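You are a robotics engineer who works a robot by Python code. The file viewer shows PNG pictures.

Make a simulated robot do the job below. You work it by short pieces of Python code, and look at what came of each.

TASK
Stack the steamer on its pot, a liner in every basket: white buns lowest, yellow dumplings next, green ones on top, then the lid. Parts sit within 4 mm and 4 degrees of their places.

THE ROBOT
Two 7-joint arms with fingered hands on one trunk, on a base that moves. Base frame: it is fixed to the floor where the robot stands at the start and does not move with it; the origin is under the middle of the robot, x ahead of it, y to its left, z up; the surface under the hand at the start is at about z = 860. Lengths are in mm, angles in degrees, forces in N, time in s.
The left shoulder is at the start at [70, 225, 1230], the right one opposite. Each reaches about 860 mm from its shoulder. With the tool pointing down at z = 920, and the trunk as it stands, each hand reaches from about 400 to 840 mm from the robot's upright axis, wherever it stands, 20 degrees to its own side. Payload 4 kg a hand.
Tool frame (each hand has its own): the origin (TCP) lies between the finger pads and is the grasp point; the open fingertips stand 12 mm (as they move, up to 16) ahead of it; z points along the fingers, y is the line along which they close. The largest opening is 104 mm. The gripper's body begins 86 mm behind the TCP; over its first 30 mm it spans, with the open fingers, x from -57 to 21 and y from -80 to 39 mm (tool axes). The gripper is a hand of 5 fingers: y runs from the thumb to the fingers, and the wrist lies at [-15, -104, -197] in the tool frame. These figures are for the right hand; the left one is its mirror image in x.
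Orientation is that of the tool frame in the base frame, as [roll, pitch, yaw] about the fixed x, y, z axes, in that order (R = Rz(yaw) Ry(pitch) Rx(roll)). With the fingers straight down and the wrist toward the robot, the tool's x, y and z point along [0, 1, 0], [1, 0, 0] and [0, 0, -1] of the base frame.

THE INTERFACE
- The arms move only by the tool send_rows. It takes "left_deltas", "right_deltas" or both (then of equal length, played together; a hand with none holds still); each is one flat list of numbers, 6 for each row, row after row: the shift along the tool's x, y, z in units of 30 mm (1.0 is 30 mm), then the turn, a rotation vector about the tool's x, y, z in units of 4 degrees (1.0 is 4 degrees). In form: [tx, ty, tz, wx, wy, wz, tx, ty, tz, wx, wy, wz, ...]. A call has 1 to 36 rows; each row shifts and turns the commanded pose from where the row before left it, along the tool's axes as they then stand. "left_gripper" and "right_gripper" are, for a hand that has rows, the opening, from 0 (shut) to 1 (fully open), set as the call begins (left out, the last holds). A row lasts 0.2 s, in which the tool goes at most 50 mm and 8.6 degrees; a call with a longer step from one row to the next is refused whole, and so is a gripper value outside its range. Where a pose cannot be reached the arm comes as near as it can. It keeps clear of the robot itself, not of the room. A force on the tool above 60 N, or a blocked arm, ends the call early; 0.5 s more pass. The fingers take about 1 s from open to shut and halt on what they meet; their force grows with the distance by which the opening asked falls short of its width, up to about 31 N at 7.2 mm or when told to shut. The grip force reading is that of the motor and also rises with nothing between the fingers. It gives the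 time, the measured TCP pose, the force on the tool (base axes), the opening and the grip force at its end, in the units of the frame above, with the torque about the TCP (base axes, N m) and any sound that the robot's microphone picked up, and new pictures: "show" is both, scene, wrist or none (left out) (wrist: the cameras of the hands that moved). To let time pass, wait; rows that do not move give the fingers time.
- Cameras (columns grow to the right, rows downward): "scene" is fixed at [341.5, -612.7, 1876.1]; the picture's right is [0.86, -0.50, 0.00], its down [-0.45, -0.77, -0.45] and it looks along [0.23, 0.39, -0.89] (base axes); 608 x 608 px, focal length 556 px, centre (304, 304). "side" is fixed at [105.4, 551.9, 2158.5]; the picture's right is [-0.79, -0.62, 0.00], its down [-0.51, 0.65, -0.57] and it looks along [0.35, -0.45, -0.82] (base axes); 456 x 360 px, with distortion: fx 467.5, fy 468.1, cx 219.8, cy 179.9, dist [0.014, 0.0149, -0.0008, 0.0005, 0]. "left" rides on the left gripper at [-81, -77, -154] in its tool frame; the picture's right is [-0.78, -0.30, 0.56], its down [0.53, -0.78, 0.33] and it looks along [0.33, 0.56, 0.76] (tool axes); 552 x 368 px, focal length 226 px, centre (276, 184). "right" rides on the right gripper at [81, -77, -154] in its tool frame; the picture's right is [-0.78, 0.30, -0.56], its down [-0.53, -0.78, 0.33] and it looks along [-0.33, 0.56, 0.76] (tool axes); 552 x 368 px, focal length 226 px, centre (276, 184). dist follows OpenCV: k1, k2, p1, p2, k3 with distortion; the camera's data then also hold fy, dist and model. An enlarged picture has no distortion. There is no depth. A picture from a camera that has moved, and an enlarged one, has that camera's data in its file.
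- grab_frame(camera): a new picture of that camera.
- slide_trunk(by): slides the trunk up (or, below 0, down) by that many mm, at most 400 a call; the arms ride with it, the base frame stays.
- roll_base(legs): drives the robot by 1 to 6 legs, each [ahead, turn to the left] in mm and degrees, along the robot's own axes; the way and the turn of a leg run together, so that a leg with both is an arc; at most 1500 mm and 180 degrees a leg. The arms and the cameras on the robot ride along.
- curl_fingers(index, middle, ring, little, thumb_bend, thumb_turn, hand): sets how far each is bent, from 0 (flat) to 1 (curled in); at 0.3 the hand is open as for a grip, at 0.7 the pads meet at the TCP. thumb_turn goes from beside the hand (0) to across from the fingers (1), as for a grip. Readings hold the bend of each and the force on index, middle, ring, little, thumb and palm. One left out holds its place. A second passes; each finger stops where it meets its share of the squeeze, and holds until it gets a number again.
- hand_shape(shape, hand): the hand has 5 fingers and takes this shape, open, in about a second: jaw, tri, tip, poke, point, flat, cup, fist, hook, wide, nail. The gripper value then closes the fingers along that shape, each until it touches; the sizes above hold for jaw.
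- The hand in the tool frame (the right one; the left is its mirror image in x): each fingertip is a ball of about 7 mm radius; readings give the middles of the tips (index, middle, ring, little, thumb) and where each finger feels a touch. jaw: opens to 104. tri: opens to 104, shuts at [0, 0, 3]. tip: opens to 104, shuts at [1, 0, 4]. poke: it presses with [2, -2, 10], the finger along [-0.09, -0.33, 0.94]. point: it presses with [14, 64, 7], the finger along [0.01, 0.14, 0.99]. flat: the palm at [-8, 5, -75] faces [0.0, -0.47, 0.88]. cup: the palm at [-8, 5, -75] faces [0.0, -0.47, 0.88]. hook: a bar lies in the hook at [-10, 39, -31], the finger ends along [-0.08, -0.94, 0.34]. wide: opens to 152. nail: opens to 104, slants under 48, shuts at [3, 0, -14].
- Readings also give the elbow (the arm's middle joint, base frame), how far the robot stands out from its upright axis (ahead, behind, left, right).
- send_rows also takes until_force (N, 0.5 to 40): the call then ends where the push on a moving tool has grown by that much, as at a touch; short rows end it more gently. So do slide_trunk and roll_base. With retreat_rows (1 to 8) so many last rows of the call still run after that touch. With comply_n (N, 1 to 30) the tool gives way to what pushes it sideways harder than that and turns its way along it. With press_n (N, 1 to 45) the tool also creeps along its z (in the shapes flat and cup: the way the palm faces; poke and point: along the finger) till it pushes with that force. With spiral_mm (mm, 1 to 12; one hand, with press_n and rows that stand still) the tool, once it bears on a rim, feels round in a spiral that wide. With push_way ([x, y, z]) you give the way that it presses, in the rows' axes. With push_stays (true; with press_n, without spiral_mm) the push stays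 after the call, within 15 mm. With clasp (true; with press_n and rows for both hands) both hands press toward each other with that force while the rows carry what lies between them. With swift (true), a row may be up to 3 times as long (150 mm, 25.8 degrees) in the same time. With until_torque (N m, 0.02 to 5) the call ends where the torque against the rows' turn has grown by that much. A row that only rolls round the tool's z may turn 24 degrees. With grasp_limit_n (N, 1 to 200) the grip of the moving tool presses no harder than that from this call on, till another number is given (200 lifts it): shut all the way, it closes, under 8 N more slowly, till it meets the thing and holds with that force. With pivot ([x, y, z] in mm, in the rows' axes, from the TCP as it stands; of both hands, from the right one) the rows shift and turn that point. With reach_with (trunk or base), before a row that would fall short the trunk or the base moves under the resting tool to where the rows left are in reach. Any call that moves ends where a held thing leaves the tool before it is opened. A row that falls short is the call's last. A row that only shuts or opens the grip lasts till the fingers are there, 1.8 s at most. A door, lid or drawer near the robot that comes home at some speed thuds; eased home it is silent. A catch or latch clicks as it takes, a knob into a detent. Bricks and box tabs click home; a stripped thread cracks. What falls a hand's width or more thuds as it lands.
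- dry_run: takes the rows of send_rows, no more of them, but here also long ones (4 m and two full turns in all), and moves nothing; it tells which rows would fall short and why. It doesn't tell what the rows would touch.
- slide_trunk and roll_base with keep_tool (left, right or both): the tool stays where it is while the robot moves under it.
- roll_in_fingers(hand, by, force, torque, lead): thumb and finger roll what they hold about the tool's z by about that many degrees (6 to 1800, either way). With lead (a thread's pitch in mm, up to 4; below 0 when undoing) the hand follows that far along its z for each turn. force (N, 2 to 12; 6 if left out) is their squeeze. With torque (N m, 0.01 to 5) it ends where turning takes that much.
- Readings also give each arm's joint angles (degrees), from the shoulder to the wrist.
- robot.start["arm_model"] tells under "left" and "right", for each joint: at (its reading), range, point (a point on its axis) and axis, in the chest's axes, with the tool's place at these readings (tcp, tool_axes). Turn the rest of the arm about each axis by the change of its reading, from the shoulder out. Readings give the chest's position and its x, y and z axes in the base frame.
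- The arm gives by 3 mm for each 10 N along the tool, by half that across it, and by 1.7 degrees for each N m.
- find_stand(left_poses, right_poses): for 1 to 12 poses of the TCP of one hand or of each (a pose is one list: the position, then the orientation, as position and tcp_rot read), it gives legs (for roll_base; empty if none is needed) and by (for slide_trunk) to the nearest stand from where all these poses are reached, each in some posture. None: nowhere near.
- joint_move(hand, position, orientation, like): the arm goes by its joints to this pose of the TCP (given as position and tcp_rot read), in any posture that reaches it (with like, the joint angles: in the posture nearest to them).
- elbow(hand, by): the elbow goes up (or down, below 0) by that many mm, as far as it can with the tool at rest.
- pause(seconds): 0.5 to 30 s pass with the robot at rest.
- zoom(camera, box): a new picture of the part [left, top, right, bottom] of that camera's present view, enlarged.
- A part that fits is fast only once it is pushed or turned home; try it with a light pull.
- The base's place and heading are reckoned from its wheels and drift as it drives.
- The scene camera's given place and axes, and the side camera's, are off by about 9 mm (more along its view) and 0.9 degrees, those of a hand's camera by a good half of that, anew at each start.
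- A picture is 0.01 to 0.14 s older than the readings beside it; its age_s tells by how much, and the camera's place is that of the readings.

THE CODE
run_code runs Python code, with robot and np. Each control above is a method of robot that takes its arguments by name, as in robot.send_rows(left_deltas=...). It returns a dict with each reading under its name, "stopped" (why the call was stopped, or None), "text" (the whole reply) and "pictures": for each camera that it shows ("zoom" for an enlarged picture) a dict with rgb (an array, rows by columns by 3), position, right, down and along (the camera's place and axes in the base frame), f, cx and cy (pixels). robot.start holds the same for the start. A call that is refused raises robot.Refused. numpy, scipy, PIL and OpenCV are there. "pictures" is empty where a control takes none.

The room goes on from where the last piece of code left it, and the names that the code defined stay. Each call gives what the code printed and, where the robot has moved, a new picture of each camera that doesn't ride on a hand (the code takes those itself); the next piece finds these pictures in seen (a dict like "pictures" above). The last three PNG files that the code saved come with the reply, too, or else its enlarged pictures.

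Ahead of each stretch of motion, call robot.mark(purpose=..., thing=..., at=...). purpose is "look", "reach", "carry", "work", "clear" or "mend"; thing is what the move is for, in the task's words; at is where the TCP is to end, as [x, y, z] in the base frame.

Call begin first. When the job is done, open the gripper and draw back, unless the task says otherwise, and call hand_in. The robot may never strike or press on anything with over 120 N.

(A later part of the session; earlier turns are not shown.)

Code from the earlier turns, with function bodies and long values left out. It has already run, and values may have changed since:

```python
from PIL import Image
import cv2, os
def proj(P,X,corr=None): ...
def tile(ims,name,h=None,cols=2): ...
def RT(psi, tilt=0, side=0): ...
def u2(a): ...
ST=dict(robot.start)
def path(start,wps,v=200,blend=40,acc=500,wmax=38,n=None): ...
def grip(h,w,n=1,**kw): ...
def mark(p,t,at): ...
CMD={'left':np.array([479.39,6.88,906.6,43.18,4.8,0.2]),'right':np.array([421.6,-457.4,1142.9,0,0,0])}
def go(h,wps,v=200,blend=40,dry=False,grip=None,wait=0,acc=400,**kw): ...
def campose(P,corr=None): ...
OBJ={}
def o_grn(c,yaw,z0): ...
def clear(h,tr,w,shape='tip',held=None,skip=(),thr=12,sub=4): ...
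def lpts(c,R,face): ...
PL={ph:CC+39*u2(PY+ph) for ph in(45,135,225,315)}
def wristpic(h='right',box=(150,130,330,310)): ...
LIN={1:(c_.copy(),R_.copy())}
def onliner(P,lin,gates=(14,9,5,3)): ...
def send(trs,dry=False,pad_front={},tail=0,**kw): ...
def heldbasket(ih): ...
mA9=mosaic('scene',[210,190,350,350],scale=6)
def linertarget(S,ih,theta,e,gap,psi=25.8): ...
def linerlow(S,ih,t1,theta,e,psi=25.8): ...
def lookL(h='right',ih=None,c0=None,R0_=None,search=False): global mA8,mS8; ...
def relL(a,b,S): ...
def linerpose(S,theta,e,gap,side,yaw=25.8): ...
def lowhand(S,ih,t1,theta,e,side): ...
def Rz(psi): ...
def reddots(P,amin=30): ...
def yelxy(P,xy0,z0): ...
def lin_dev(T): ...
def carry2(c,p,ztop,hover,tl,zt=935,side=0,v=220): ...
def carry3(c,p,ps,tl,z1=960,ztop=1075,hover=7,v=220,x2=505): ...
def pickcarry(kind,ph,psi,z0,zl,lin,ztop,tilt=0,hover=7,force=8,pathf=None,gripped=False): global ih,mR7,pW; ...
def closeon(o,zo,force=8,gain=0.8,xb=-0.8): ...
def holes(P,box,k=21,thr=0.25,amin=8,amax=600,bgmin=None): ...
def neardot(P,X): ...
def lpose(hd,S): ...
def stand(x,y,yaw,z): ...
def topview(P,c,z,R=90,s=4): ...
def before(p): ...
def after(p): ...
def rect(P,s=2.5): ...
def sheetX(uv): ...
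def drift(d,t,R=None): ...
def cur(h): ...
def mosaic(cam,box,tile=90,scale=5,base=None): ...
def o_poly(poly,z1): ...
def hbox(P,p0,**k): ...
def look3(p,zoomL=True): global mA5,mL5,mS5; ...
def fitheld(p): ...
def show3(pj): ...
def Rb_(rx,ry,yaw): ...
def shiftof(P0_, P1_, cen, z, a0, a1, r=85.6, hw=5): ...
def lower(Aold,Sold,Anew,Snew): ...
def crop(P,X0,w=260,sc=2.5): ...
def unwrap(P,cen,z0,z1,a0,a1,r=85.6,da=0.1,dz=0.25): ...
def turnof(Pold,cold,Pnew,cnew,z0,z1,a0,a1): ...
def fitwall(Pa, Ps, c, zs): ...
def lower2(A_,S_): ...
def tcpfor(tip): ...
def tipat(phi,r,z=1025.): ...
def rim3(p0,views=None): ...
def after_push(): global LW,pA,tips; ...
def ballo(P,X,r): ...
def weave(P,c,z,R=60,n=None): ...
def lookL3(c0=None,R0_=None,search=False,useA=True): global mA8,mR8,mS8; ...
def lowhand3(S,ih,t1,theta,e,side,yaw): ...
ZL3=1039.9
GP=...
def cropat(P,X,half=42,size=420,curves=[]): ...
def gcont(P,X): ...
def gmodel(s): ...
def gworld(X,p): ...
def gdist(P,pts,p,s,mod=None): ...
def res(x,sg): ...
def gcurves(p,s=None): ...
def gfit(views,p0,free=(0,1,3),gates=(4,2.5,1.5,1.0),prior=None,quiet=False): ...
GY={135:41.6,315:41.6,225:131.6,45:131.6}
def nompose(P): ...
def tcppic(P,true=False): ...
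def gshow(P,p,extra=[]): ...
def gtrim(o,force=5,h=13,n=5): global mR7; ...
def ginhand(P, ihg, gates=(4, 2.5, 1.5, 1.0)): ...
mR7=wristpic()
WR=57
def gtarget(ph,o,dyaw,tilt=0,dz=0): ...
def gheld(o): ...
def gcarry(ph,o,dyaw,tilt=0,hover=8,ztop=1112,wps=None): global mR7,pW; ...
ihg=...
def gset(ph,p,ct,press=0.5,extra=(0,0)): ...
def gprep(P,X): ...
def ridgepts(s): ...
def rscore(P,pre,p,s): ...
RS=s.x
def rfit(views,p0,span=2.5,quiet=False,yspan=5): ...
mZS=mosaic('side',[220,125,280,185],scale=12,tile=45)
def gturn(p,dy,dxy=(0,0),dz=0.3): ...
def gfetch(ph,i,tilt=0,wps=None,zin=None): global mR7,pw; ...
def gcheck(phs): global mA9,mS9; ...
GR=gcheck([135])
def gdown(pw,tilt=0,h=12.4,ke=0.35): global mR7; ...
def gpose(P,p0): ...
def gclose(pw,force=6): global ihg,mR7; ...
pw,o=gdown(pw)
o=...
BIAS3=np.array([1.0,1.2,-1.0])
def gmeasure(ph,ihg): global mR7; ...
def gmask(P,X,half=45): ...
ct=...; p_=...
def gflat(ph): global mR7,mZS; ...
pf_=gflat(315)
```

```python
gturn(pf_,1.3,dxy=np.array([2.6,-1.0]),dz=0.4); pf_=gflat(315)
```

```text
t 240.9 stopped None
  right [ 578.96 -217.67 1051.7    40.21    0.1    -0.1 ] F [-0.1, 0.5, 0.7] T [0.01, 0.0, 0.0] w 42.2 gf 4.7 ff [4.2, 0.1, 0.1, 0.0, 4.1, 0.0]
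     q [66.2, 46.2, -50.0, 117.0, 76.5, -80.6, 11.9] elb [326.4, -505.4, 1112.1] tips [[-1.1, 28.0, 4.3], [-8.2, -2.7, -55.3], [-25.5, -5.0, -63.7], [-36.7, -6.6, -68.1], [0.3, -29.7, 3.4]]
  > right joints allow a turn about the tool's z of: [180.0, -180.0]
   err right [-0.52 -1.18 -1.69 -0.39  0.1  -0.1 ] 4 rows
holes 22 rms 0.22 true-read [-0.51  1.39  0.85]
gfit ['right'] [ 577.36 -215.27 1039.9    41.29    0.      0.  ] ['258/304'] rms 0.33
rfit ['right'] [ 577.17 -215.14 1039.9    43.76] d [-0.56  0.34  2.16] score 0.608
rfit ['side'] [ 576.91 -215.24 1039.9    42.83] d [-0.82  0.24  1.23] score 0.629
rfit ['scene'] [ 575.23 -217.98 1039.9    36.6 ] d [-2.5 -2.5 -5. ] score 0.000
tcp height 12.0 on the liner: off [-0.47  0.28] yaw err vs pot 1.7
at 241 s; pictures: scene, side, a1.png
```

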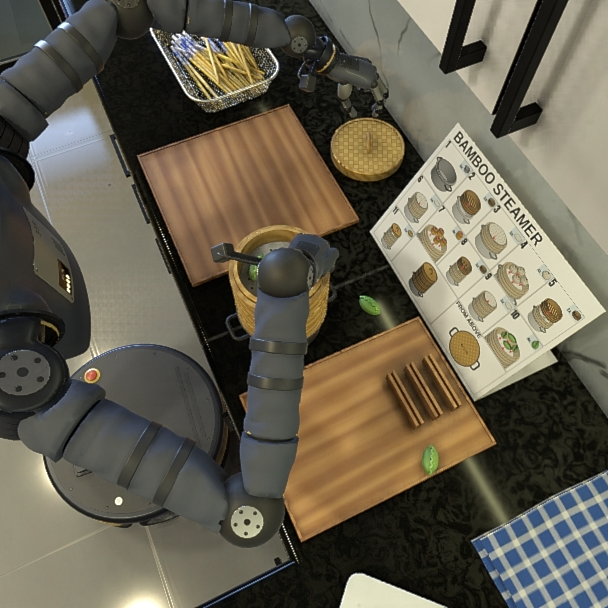

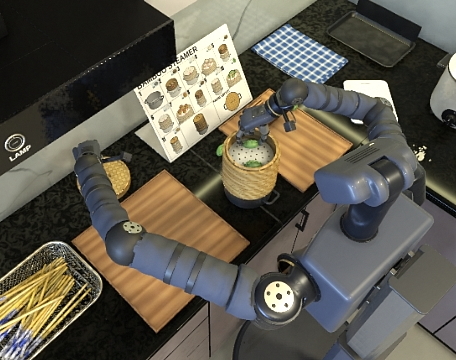

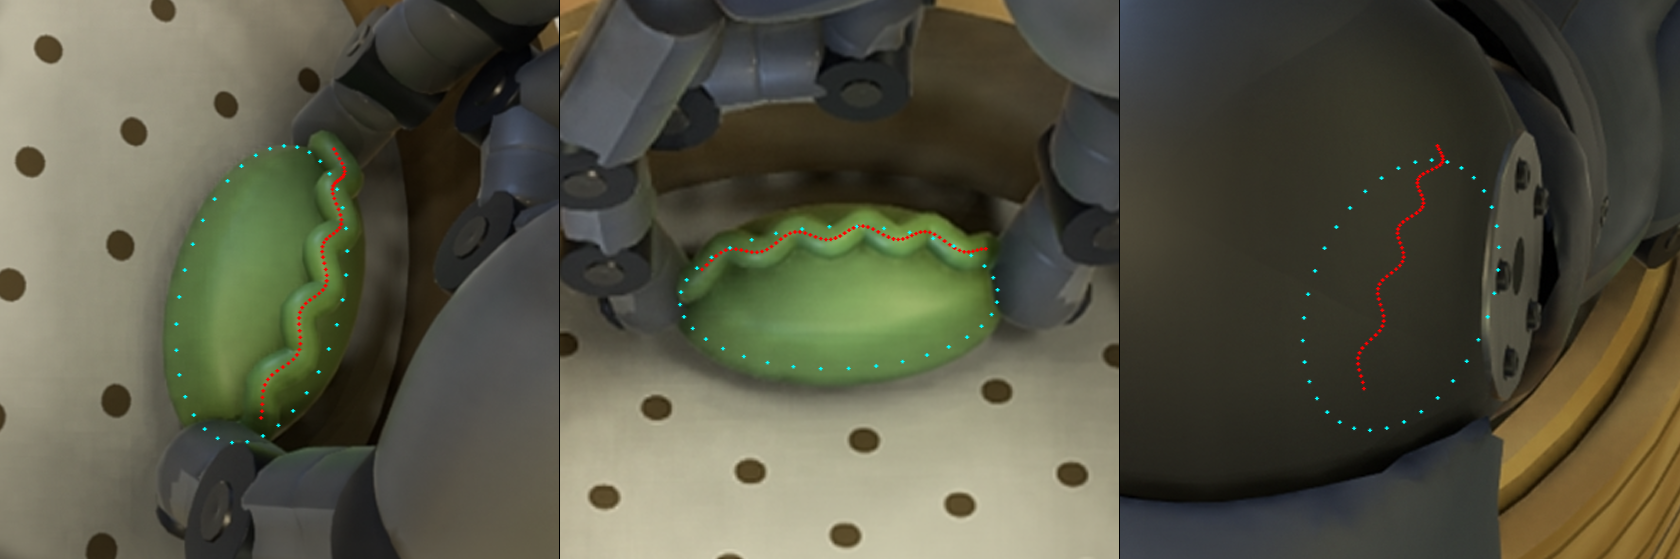

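```python
mark('clear','green dumpling',CMD['right']+[0,0,55,0,0,0]); grip('right',WR)
pf_=gflat(315); gfit([mR7],GR[135]); rfit([mR7],GR[135])
```

```text
t 242.4 stopped None
  right [ 579.16 -217.67 1051.4    40.21    0.1    -0.1 ] F [-0.1, 1.0, 0.7] T [0.01, 0.01, 0.01] w 57.1 gf 0.0 ff [0.1, 0.1, 0.1, 0.0, 0.1, 0.0]
     q [66.2, 46.2, -50.0, 117.0, 76.4, -80.6, 12.0] elb [326.4, -505.4, 1112.1] tips [[0.1, 34.4, 3.9], [-9.6, -4.1, -47.0], [-24.9, -6.2, -57.8], [-37.1, -7.3, -61.1], [-0.1, -37.4, 3.2]]
  > right joints allow a turn about the tool's z of: [180.0, -180.0]
holes 21 rms 0.21 true-read [-0.48  1.32  0.8 ]
gfit ['right'] [ 577.22 -215.68 1039.9    41.84    0.      0.  ] ['279/279'] rms 0.26
rfit ['right'] [ 577.16 -215.3  1039.9    43.39] d [-0.58  0.18  1.79] score 0.626
rfit ['side'] [ 577.21 -215.4  1039.9    42.22] d [-0.52  0.09  0.62] score 0.610
rfit ['scene'] [ 575.23 -217.98 1039.9    36.6 ] d [-2.5 -2.5 -5. ] score 0.000
tcp height 11.8 on the liner: off [-0.55 -0.01] yaw err vs pot 1.8
gfit ['right'] [ 526.27 -156.83 1039.9    44.23    0.      0.  ] ['320/324'] rms 0.42
rfit ['right'] [ 526.13 -156.52 1039.9    43.67] d [-0.05  0.28  0.32] score 0.590
at 242 s; pictures: scene, side, a1.png
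```

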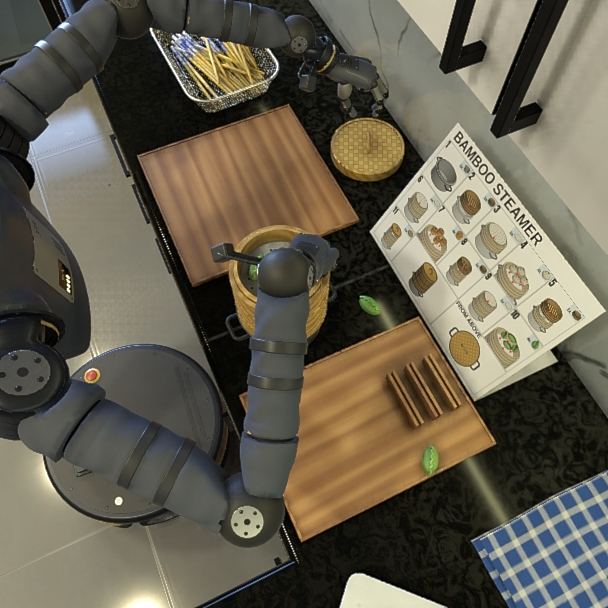

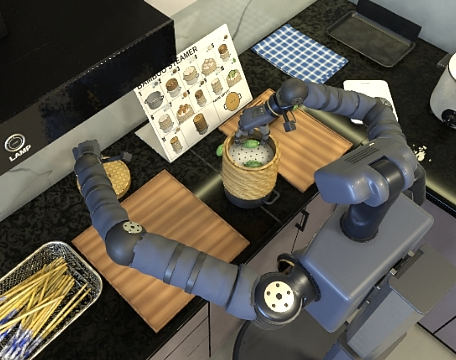

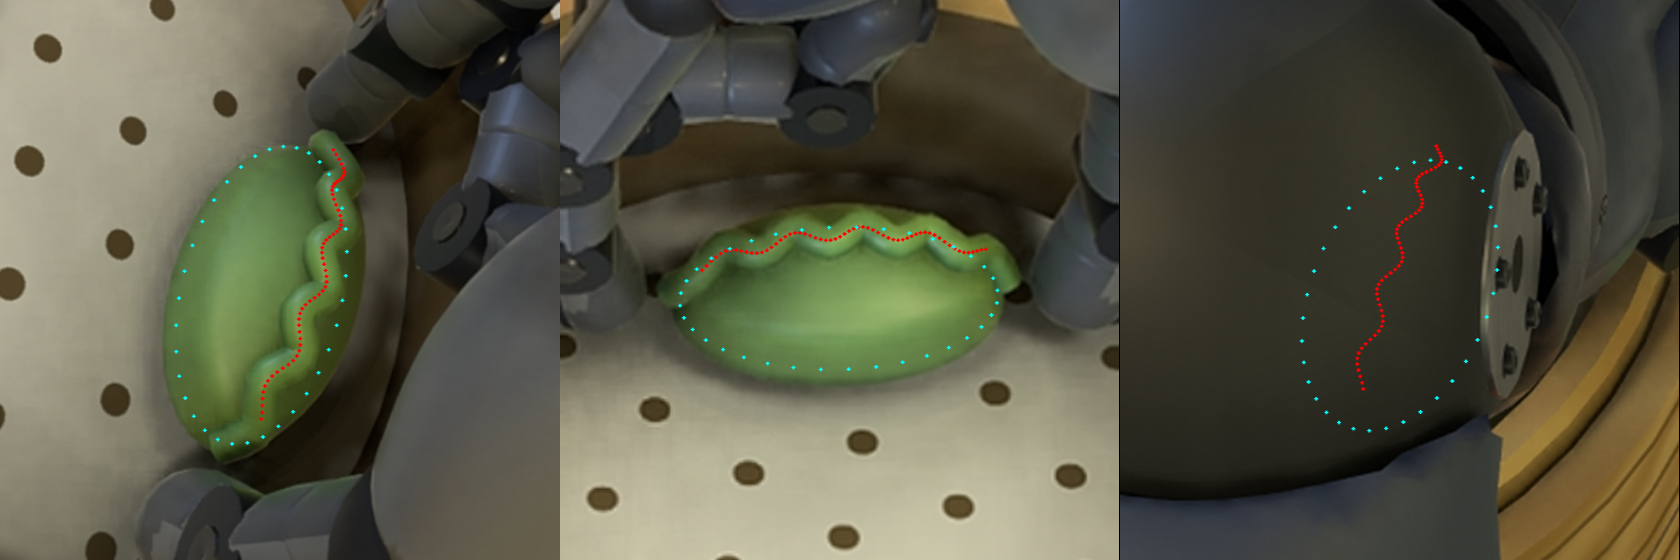

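```python
OBJ['g315']=o_grn(pf_[:2],pf_[3],ZL3); p1_=np.array([526.2,-156.7,ZL3,43.9]); OBJ['g135']=o_grn(p1_[:2],43.9,ZL3)
c=CMD['right']; g=np.r_[p1_[:2]-RT(43,0)[:2]@np.array([-0.7,0.6,0])-[0.6,0.8],ZL3+12.9+0.8,43,0,0]
tr=path(c,[c+[0,0,36,0,0,0],g+[0,0,36,0,0,0],g+[0,0,9,0,0,0],g],v=[120,150,100,25],blend=[10,10,3,0],acc=400)
clear('right',tr,WR,thr=8)
d=send({'right':tr},dry=True)
if 'every row' in d['text']:
    mark('mend','green dumpling',g); r=send({'right':tr},tail=1)
    pf_=gflat(135); c=tcppic(mR7,True); o=RT(*c[3:]).T@(pf_[:3]-c[:3]); print('offset',o,'hand',c)
```

```text
clear right : S3~index 1.2@8.0/8; g135~index -0.0@8.0/8; g315~thumb 0.5@0.0/8
8 rows: every row is in reach
t 244.3 stopped None
  right [ 525.05 -155.29 1051.1    42.82    0.3    -0.2 ] F [0.6, -0.5, -0.3] T [-0.04, -0.01, 0.01] w 57.2 gf 0.1 ff [0.0, 0.0, 0.0, 0.0, 0.0, 0.0]
     q [66.9, 41.8, -52.4, 128.5, 72.7, -83.8, 24.6] elb [347.1, -491.6, 1106.5] tips [[0.1, 34.4, 3.9], [-9.6, -4.1, -47.0], [-25.8, -6.6, -56.1], [-36.1, -8.2, -62.3], [-0.1, -37.4, 3.2]]
  > right joints allow a turn about the tool's z of: [180.0, -200.0]
   err right [ 0.36  2.11 -2.5  -0.18  0.3  -0.2 ] 9 rows
holes 5 rms 0.08 true-read [-1.72  1.87  0.16]
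gfit ['right'] [ 526.57 -156.64 1039.9    43.1     0.      0.  ] ['195/278'] rms 0.34
rfit ['right'] [ 526.22 -156.19 1039.9    45.46] d [-0.55  0.25  3.86] score 0.397
rfit ['side'] [ 526.07 -156.83 1039.9    42.68] d [-0.7  -0.39  1.08] score 0.408
rfit ['scene'] [ 524.27 -158.94 1039.9    36.6 ] d [-2.5 -2.5 -5. ] score 0.000
tcp height 11.4 on the liner: off [-0.37  0.03] yaw err vs pot 3.5
offset [-3.56 -0.27 11.43] hand [ 524.1  -153.61 1051.31   42.88    0.18   -0.3 ]
at 244 s; pictures: scene, side, a1.png
```

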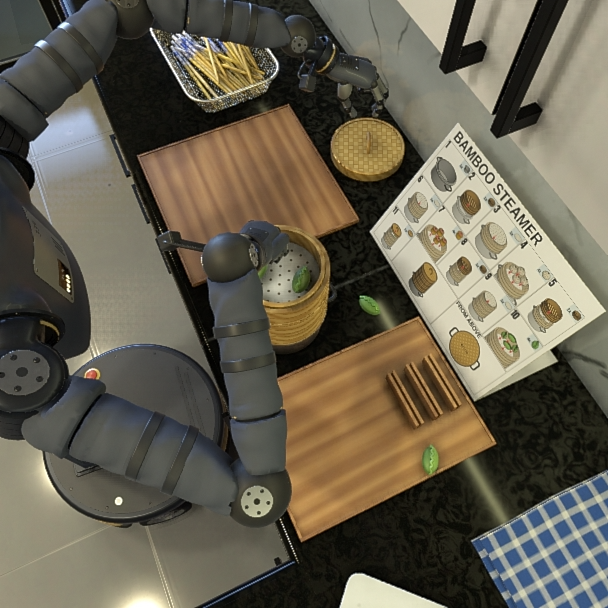

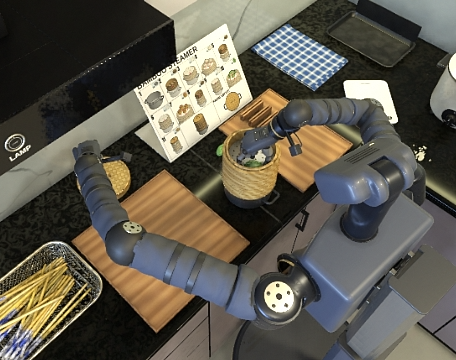

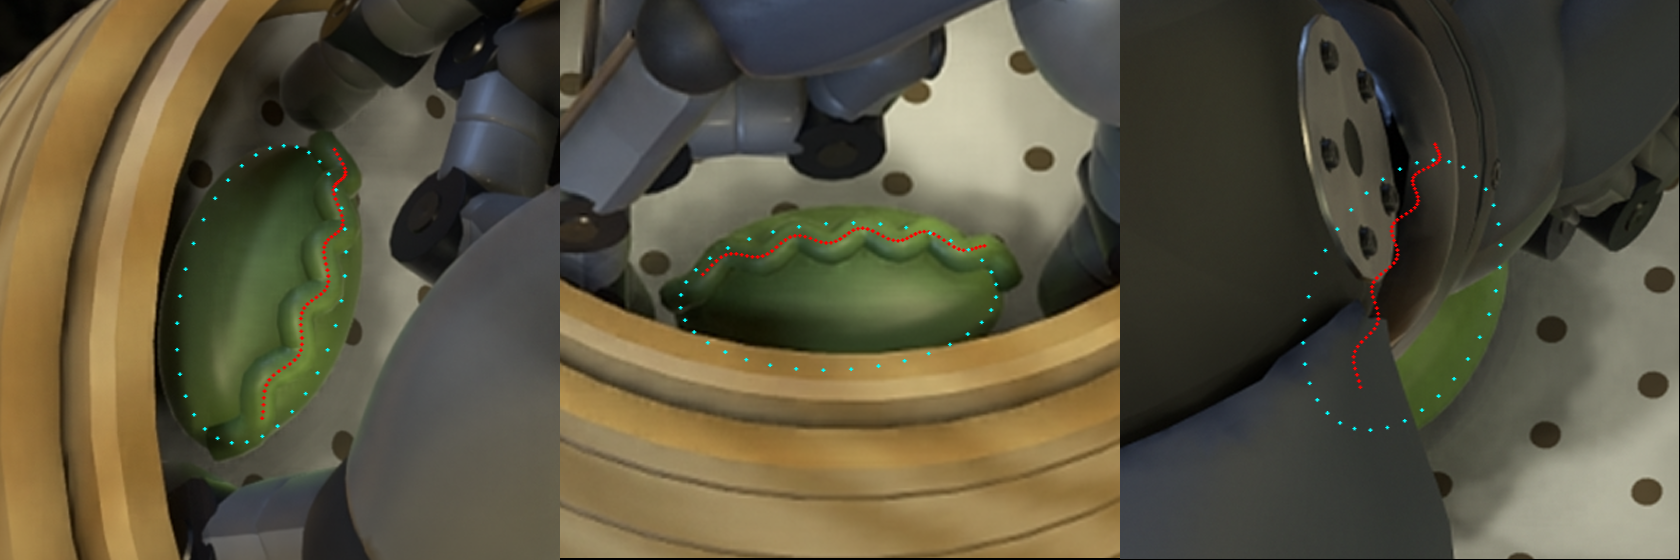

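```python
t=CMD['right'].copy(); t[:3]+=RT(*t[3:])@np.array([-2.5,0.5,-0.7])
r=send({'right':np.array([CMD['right'],t,t])})
r=grip('right',0,n=4,grasp_limit_n=5); print(r.get('right_touch'))
pf_=gflat(135); c=tcppic(mR7,True); o=RT(*c[3:]).T@(pf_[:3]-c[:3]); print('offset',o,'hand',c)
ys=rfit([mZS],pf_,quiet=True)[3]; yw=0.5*(ys+pf_[3]); print(ys,yw)
if min(ST['right_finger forces'][0],ST['right_finger forces'][4])>1.5:
    dy=41.3-yw; t=CMD['right'].copy(); t[3]+=dy; t[:2]+=(Rz(dy)[:2,:2]-np.eye(2))@(c[:2]-pf_[:2])+0.7*(PL[135]-pf_[:2])
    m_=0.5*(t+CMD['right']); m_[2]+=1.6; t1=t+[0,0,1.2,0,0,0]
    r=send({'right':np.array([CMD['right'],m_,t1,t+[0,0,.2,0,0,0],t+[0,0,.2,0,0,0]])}); pf_=gflat(135)
```

```text
t 244.8 stopped None
  right [ 527.74 -157.69 1053.4    42.82    0.3    -0.1 ] F [0.1, -0.8, 0.7] T [0.03, 0.01, 0.0] w 57.2 gf 0.1 ff [0.0, 0.1, 0.0, 0.0, 0.0, 0.0]
     q [67.0, 41.8, -52.3, 128.1, 72.9, -83.8, 24.2] elb [349.1, -489.7, 1109.3] tips [[0.1, 34.4, 3.9], [-9.6, -4.1, -47.0], [-25.8, -6.6, -56.1], [-36.1, -8.2, -62.3], [-0.1, -37.4, 3.2]]
  > right joints allow a turn about the tool's z of: [180.0, -200.0]
   err right [ 0.99  1.2  -0.9  -0.18  0.3  -0.1 ] 2 rows
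t 246.5 stopped None
  right [ 527.54 -157.79 1053.6    42.82    0.3    -0.2 ] F [-0.3, 0.0, 1.3] T [0.01, 0.0, 0.04] w 41.2 gf 4.9 ff [4.4, 0.0, 0.1, 0.0, 4.2, 0.0]
     q [67.0, 41.8, -52.3, 128.1, 72.9, -83.8, 24.2] elb [349.1, -489.7, 1109.3] tips [[-0.7, 27.5, 4.7], [-9.2, -3.5, -55.9], [-25.2, -5.7, -62.3], [-36.0, -6.6, -68.1], [-0.1, -30.9, 2.8]]
  > right joints allow a turn about the tool's z of: [180.0, -200.0]
[[0.3, 23.6, 6.1], None, None, None, [-1.2, -24.4, 6.1]]
holes 6 rms 0.47 true-read [-1.08  1.62  0.47]
gfit ['right'] [ 527.43 -156.61 1039.9    48.17    0.      0.  ] ['211/291'] rms 0.47
rfit ['right'] [ 525.52 -157.42 1039.9    45.97] d [-1.25 -0.98  4.37] score 0.388
rfit ['side'] [ 525.23 -158.01 1039.9    42.98] d [-1.54 -1.57  1.38] score 0.408
rfit ['scene'] [ 524.27 -158.94 1039.9    36.6 ] d [-2.5 -2.5 -5. ] score 0.000
tcp height 12.3 on the liner: off [-0.29 -0.58] yaw err vs pot 6.3
offset [-1.62 -1.18 12.3 ] hand [ 526.14 -155.03 1052.2    42.83    0.33   -0.3 ]
42.9765344062758 45.02335117683842
t 247.8 stopped None
  right [ 528.24 -158.29 1053.8    39.32    0.3    -0.3 ] F [-1.4, -0.1, 0.0] T [-0.05, -0.01, -0.01] w 41.2 gf 5.0 ff [3.9, 0.0, 0.0, 0.0, 4.0, 0.0]
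     q [67.3, 41.7, -52.5, 128.8, 70.9, -84.8, 28.1] elb [347.1, -491.1, 1108.4] tips [[-0.7, 27.5, 4.7], [-8.8, -3.1, -57.2], [-24.8, -4.8, -63.1], [-36.8, -6.1, -68.4], [-0.1, -30.9, 2.8]]
  > right joints allow a turn about the tool's z of: [170.0, -200.0]
   err right [ 1.15  0.17 -0.7   0.04  0.3  -0.3 ] 4 rows
holes 8 rms 0.39 true-read [-1.76  1.36  0.13]
gfit ['right'] [ 527.71 -159.48 1039.9    41.14    0.      0.  ] ['226/282'] rms 0.44
rfit ['right'] [ 526.96 -159.36 1039.9    42.25] d [ 0.2  -2.93  0.65] score 0.417
rfit ['side'] [ 526.97 -159.93 1039.9    39.4 ] d [ 0.2  -3.49 -2.2 ] score 0.465
rfit ['scene'] [ 527.83 -154.35 1039.9    54.47] d [ 1.07  2.09 12.87] score 0.000
tcp height 12.7 on the liner: off [ 0.57 -2.98] yaw err vs pot 0.9
at 248 s; pictures: scene, side, a1.png
```

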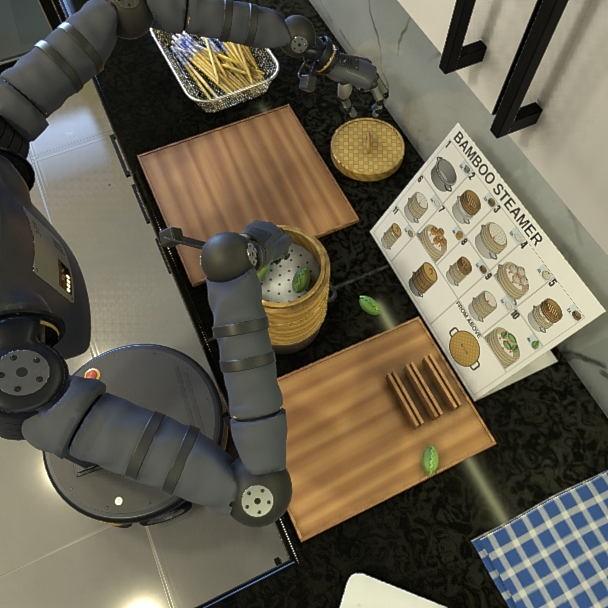

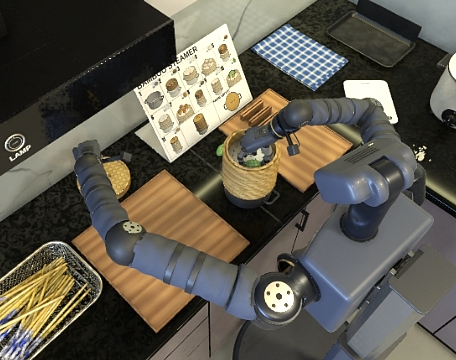

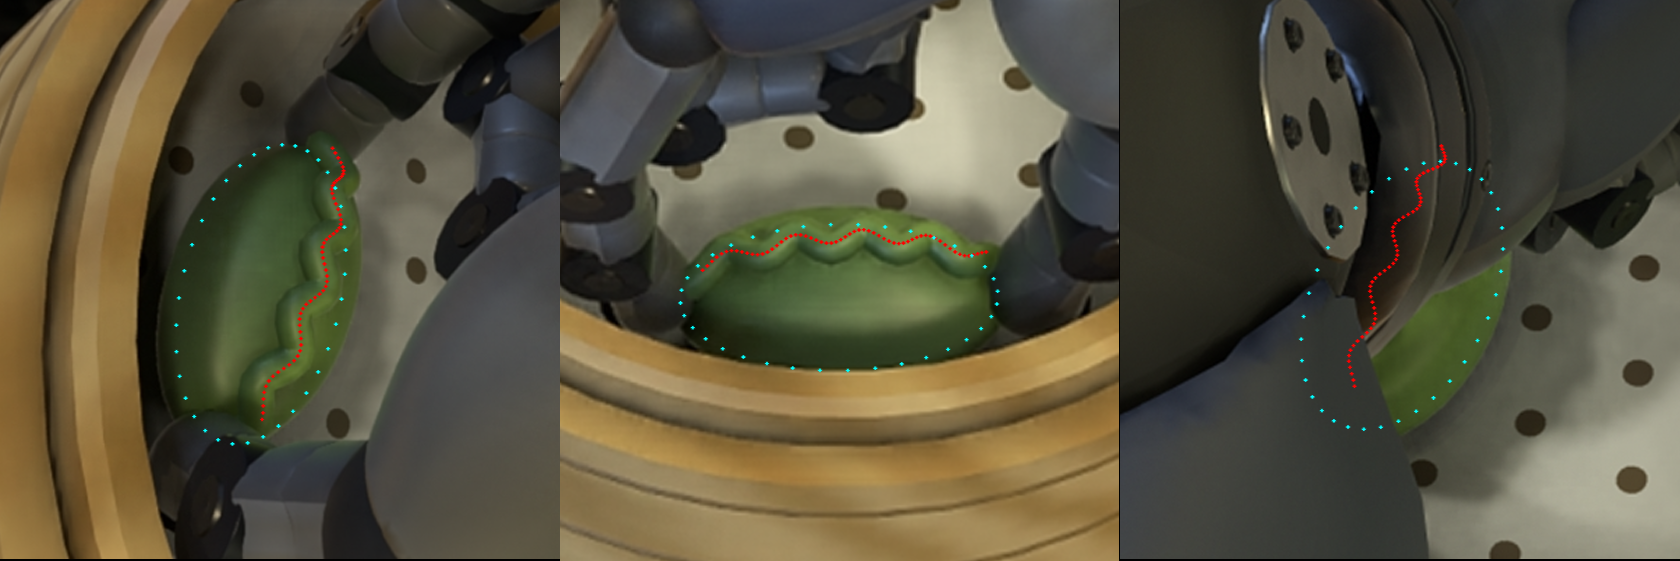

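```python
t=CMD['right']+np.array([0,2.7,0,0,0,0]); m_=0.5*(t+CMD['right']); m_[2]+=0.6
r=send({'right':np.array([CMD['right'],m_,t,t])}); pf_=gflat(135)
```

```text
t 248.5 stopped None
  right [ 528.75 -156.29 1054.3    39.32    0.3    -0.3 ] F [-0.5, 0.6, -0.4] T [-0.02, 0.01, -0.01] w 41.2 gf 5.2 ff [3.9, 0.0, 0.0, 0.0, 3.9, 0.0]
     q [67.5, 41.2, -52.8, 128.6, 70.6, -85.0, 28.4] elb [348.9, -488.5, 1108.1] tips [[-0.7, 27.5, 4.7], [-8.8, -3.1, -57.2], [-24.8, -4.8, -63.1], [-36.8, -6.1, -68.4], [-0.1, -30.9, 2.8]]
  > right joints allow a turn about the tool's z of: [170.0, -200.0]
   err right [ 1.66 -0.53 -0.2   0.04  0.3  -0.3 ] 3 rows
holes 8 rms 0.27 true-read [-2.32  1.85 -0.63]
gfit ['right'] [ 528.45 -156.91 1039.9    40.71    0.      0.  ] ['228/284'] rms 0.41
rfit ['right'] [ 527.78 -156.75 1039.9    42.01] d [ 1.01 -0.31  0.41] score 0.413
rfit ['side'] [ 527.76 -157.27 1039.9    39.78] d [ 1.   -0.83 -1.82] score 0.456
rfit ['scene'] [ 524.08 -159.09 1039.9    47.53] d [-2.69 -2.65  5.93] score 0.000
tcp height 12.9 on the liner: off [ 1.34 -0.39] yaw err vs pot 0.6
at 249 s; pictures: scene, side, a1.png
```

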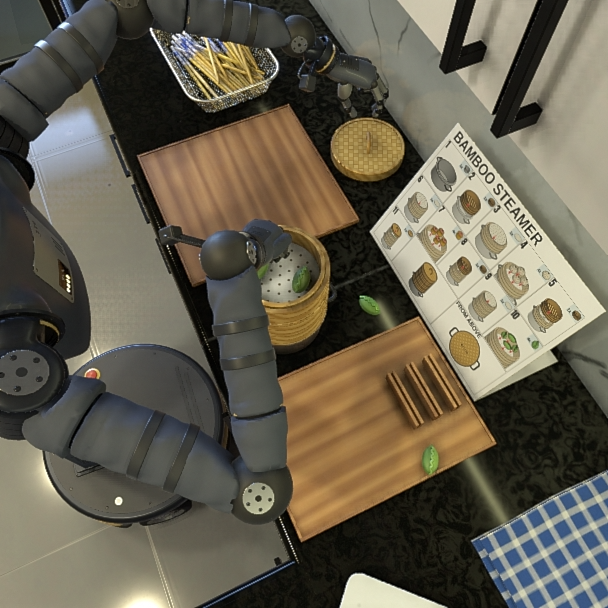

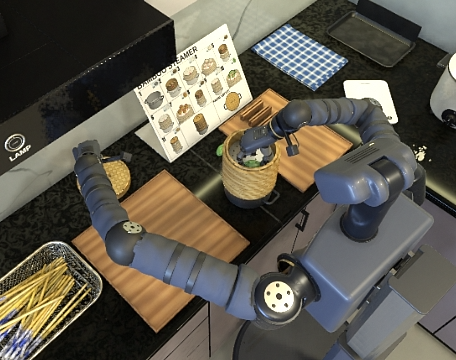

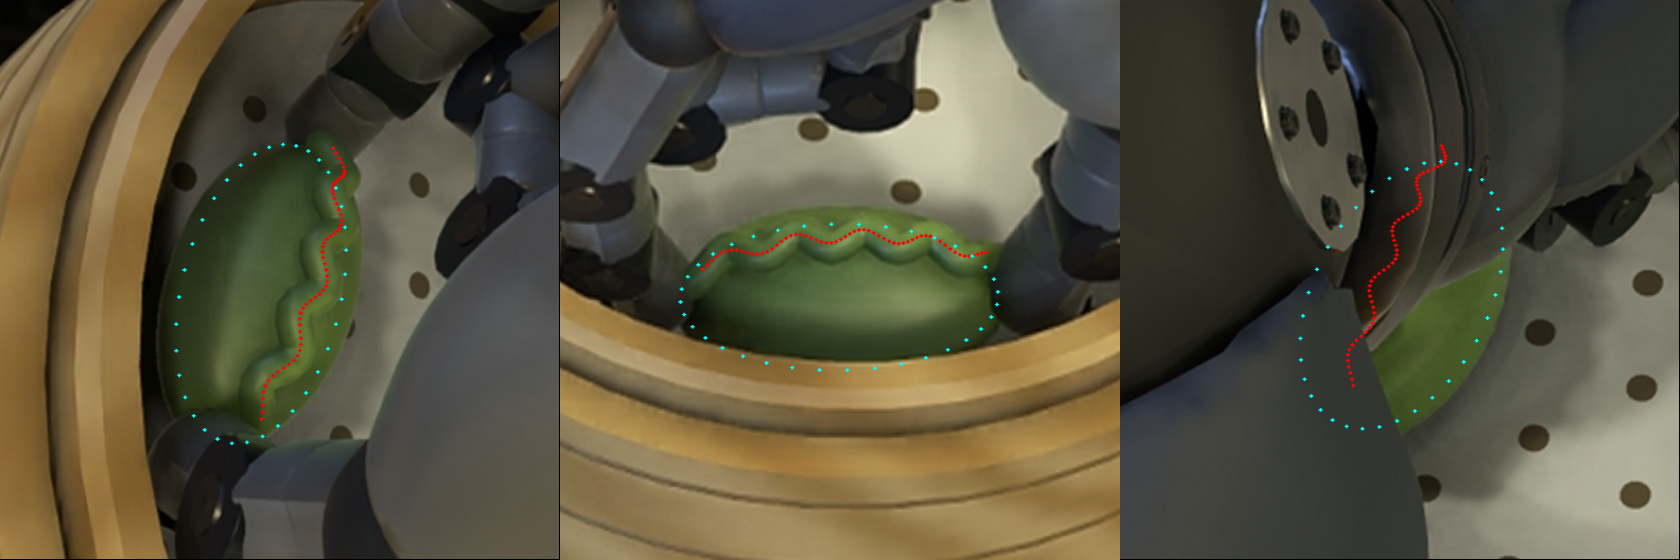

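```python
A=mosaic('scene',[150,150,560,520],scale=2,tile=210)
Image.fromarray(A['rgb']).save('a1.png')
print(OBJ.keys(), WR, BIAS3)
```

```text
dict_keys(['table', 'pot', 'S1', 'lid', 'rack0', 'rack1', 'rack2', 'G0', 'G3', 'sheet', 'wall', 'chop', 'cab', 'trayrim', 'S2', 'S3', 'g135', 'g315']) 57 [ 1.   1.2 -1. ]
at 249 s; pictures: a1.png
```

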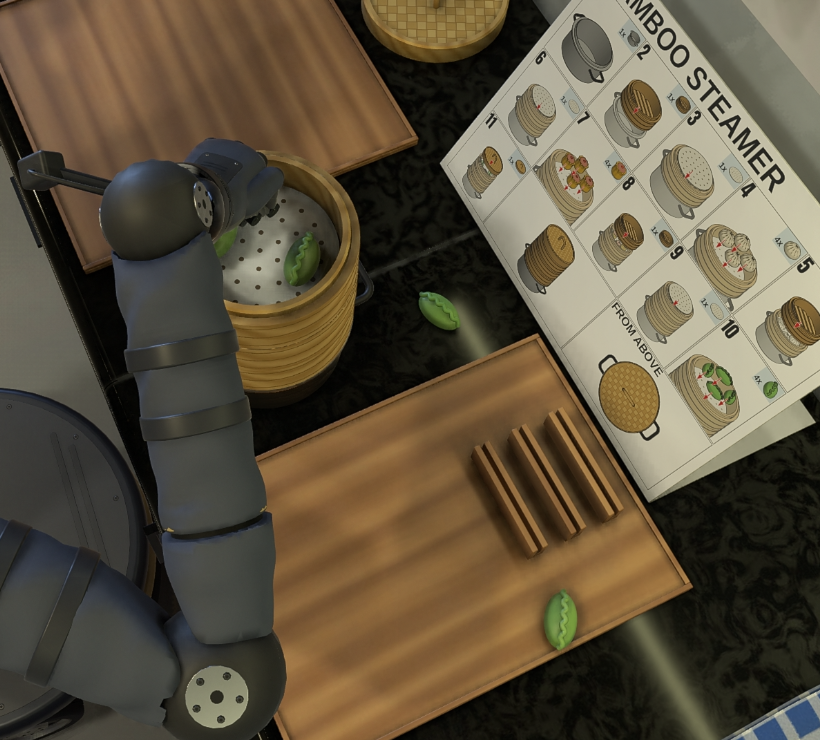

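```python
for tilt in (0,-3.5):
    for hh in (12.5,13.5):
        g=np.r_[GP[3][:2]+[-0.8,-0.2],GP[3][2]+hh,GP[3][3],tilt,0]
        print(tilt,hh,end=' ');clear('right',np.array([g,g+[0,0,20,0,0,0]]),57,thr=10,skip=['table','G3'])
o=np.array([-1,-1.5,13.])
for ph in (225,45):
    for tilt in (0,-3.5):
        p=gtarget(ph,o,2.3,tilt); print(ph,tilt,p,end=' '); clear('right',np.array([p,p+[0,0,50,0,0,0]]),57,thr=10)
c=CMD['right']; g=np.r_[GP[3][:2],882,49.5,-3.5,0]
for ph in (225,45):
    p=gtarget(ph,o,2.3,-3.5)
    tr=np.vstack([c,c+[0,0,55,0,0,0],np.r_[g[:2],1108,g[3:]],g,np.r_[g[:2]+(p-g)[:2]*.1,1120,g[3:]+(p-g)[3:]*.4],p+[0,0,60,0,0,0],p])
    g0=np.r_[GP[0][:2],874,104.4,0,0]; p2=gtarget(270-ph,o,2.3,0)
    tr=np.vstack([tr,p+[0,0,60,0,0,0],np.r_[g0[:2],1108,g0[3:]],g0,np.r_[g0[:2],1108,g0[3:]],p2+[0,0,60,0,0,0],p2])
    send({'right':tr},dry=True)
print(ST['right_joints'] if 'right_joints' in ST else [k for k in ST])
```

```text
0 12.5 clear right : trayrim~thumb 2.3@0.0/1
0 13.5 clear right : trayrim~thumb 2.9@0.0/1
-3.5 12.5 clear right : trayrim~thumb 3.8@0.0/1
-3.5 13.5 clear right : trayrim~thumb 4.6@0.0/1
225 0 [ 521.   -210.92 1052.9   129.3     0.      0.  ] clear right : S3~index -0.4@0.0/1; g135~index 5.5@0.0/1; g315~thumb 6.4@0.0/1
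225 -3.5 [ 520.5  -210.31 1052.78  129.3    -3.5     0.  ] clear right : S3~index -1.9@0.0/1; g135~index 5.5@0.0/1; g315~thumb 6.8@0.0/1
45 0 [ 580.05 -159.95 1052.9   129.3     0.      0.  ] clear right : S3~index 5.7@0.0/1; g135~index 3.4@0.0/1; g315~thumb 3.7@0.0/1
45 -3.5 [ 579.55 -159.34 1052.78  129.3    -3.5     0.  ] clear right : S3~index 3.5@0.0/1; g135~index 2.9@0.0/1; g315~thumb 4.1@0.0/1
12 rows: every row is in reach
12 rows: every row is in reach
['stopped', 'text', 'time', 'left_position', 'left_tcp_rot', 'left_ft_force', 'left_ft_torque', 'left_width', 'left_gripper_force', 'left_shape', 'left_bend', 'left_finger forces', 'left_fingertips', 'left_joint angles', 'left_elbow', 'right_position', 'right_tcp_rot', 'right_ft_force', 'right_ft_torque', 'right_width', 'right_gripper_force', 'right_shape', 'right_bend', 'right_finger forces', 'right_fingertips', 'right_joint angles', 'right_elbow', 'trunk travel left (down, up)', 'robot x, y, heading', 'stands out', 'chest position', 'chest axes', 'pictures', 'arm_model', "left joints allow a turn about the tool's z of", 'left_mean force', 'left_touch', 'right_mean force', "right joints allow a turn about the tool's z of", 'right_touch', 'stopped in row 5 (right hand)', 'stopped in row 4 (right hand)', 'stopped in row 13 (left hand)', 'stopped in row 10 (left hand)']
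at 249 s; pictures: scene, side
```

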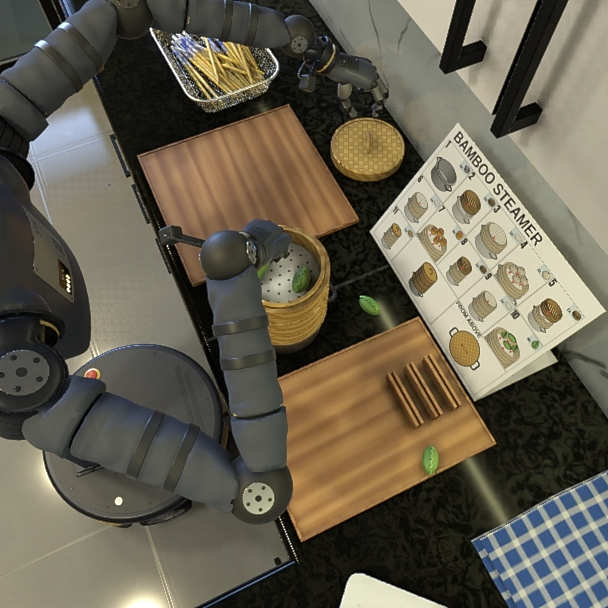

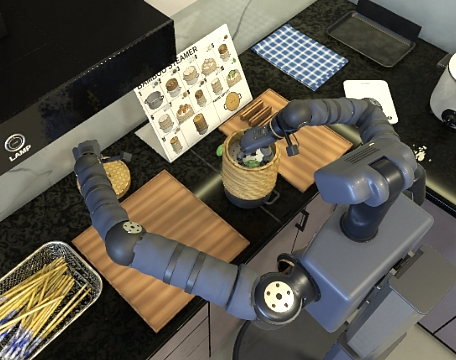

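```python
pw=gfetch(135,3,tilt=-2)
GR=gcheck([135,315])
Image.fromarray(gshow(mR7,pw)).save('a1.png')
```

```text
clear right : G3~index 3.3@16.0/16; trayrim~thumb 5.0@16.0/16
19 rows: every row is in reach
t 250.0 stopped None
  right [ 528.75 -156.49 1054.3    39.32    0.3    -0.3 ] F [0.8, 0.8, 1.0] T [-0.03, 0.02, -0.04] w 57.7 gf 0.0 ff [0.0, 0.1, 0.1, 0.0, 0.0, 0.0]
     q [67.5, 41.2, -52.7, 128.6, 70.7, -85.0, 28.4] elb [351.5, -490.0, 1107.3] tips [[-0.3, 35.3, 3.6], [-8.7, -4.0, -48.5], [-24.6, -6.0, -56.8], [-35.6, -7.6, -62.2], [-0.4, -37.3, 3.1]]
  > right joints allow a turn about the tool's z of: [170.0, -200.0]
t 254.2 stopped None
  right [ 641.33 -568.96  898.9    49.1    -1.7    -0.4 ] F [-0.8, 0.5, -0.5] T [0.03, -0.01, -0.03] w 57.8 gf 0.1 ff [0.0, 0.0, 0.0, 0.1, 0.0, 0.1]
     q [60.3, 47.9, -41.8, 43.4, 92.5, -81.6, -74.8] elb [308.2, -510.9, 1098.5] tips [[-0.3, 35.3, 3.6], [-8.0, -4.1, -46.7], [-24.5, -7.3, -55.8], [-35.6, -7.6, -62.2], [-0.4, -37.3, 3.1]]
  > right joints allow a turn about the tool's z of: [190.0, -10.0]
   err right [ 4.13 -1.16 -1.5  -0.4   0.3  -0.4 ] 18 rows
gfit ['right'] [ 640.61 -567.86  868.4    49.28    0.      0.  ] ['261/261'] rms 0.21
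rfit ['right'] [ 640.61 -567.21  868.4    50.17] d [0.   0.65 0.89] score 0.496
offset [ 2.85 -0.89 30.2 ] tcp-cmd [ 6.62 -0.52 -1.82 -0.27  0.36 -0.22]
135 from the pot-based place [ 1.63 -0.35] yaw err -1.1 (scene -1.3 side -0.9) [0.41 0.33]
315 from the pot-based place [0.58 0.09] yaw err 1.0 (scene 1.5 side 0.6) [0.41 0.21]
at 254 s; pictures: scene, side, a2.png, a1.png
```

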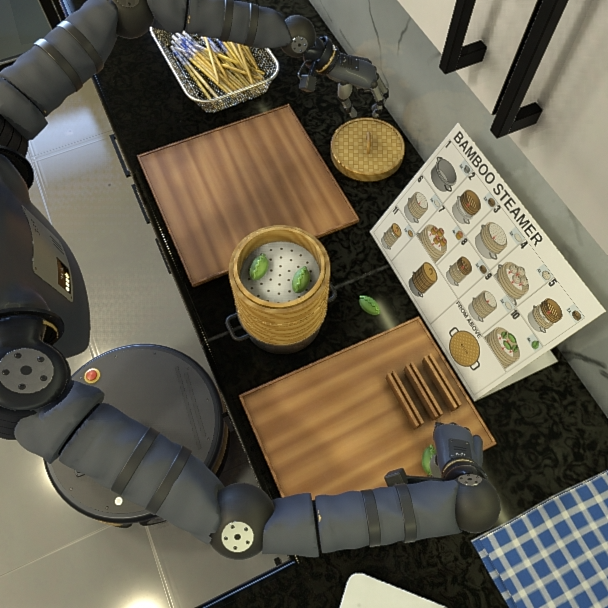

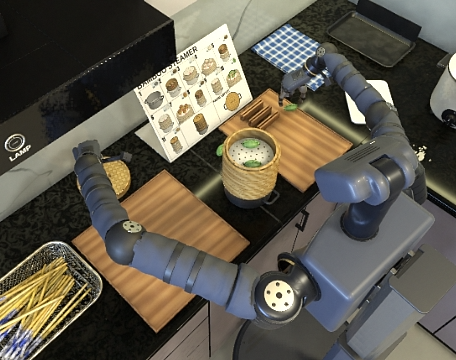

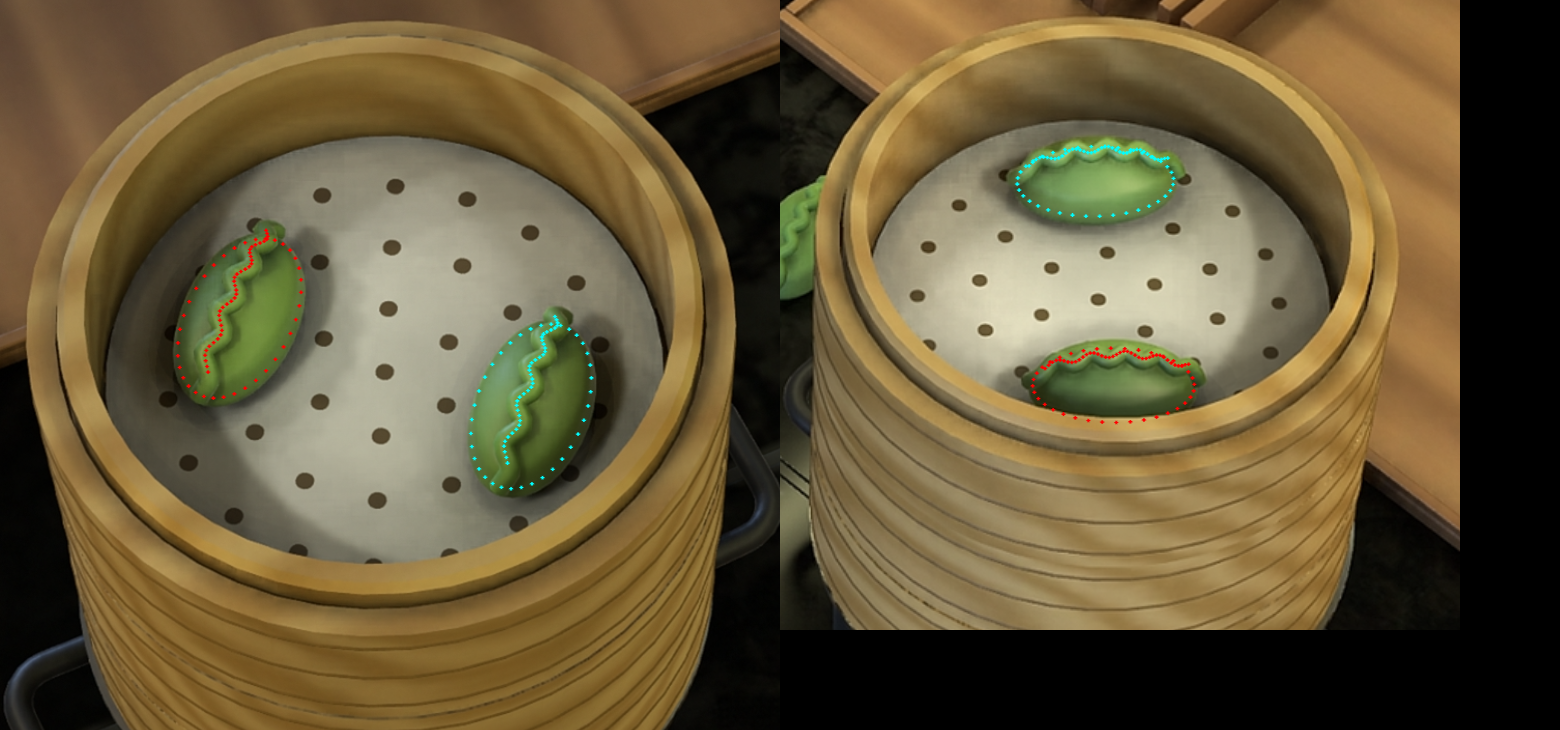

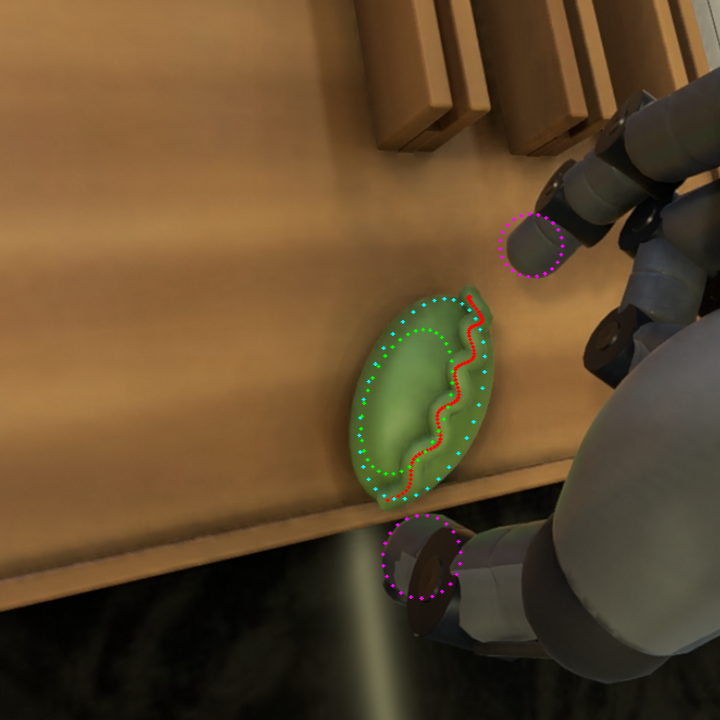

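```python
pw=gpose(mR7,pw); pw,o=gdown(pw,-2,h=13.0)
```

```text
outline [ 640.61 -567.86  868.4    49.28] ridge [ 640.61 -567.21  868.4    48.97]
t 255.8 stopped None
  right [ 637.84 -566.85  882.4    49.2    -1.4    -0.4 ] F [1.0, -1.0, 2.3] T [0.07, -0.01, 0.0] w 57.8 gf 0.0 ff [1.5, 0.0, 0.0, 0.0, 0.0, 0.0]
     q [58.1, 47.8, -41.3, 43.6, 92.8, -80.0, -75.8] elb [308.3, -511.8, 1090.0] tips [[-0.3, 35.3, 3.6], [-8.0, -4.1, -46.7], [-24.5, -7.3, -55.8], [-35.6, -7.6, -62.2], [-0.4, -37.3, 3.1]]
  > right joints allow a turn about the tool's z of: [190.0, -10.0]
   err right [ 2.78  0.11 -0.23 -0.18  0.6  -0.4 ] 6 rows
   outline [ 639.5  -569.03  868.4    49.37] ridge [ 639.08 -568.44  868.4    49.22]
offset [ 0.12 -0.14 11.4 ] by reading 14.0 yaw 0.10596042649181214
at 256 s; pictures: scene, side, a1.png
```

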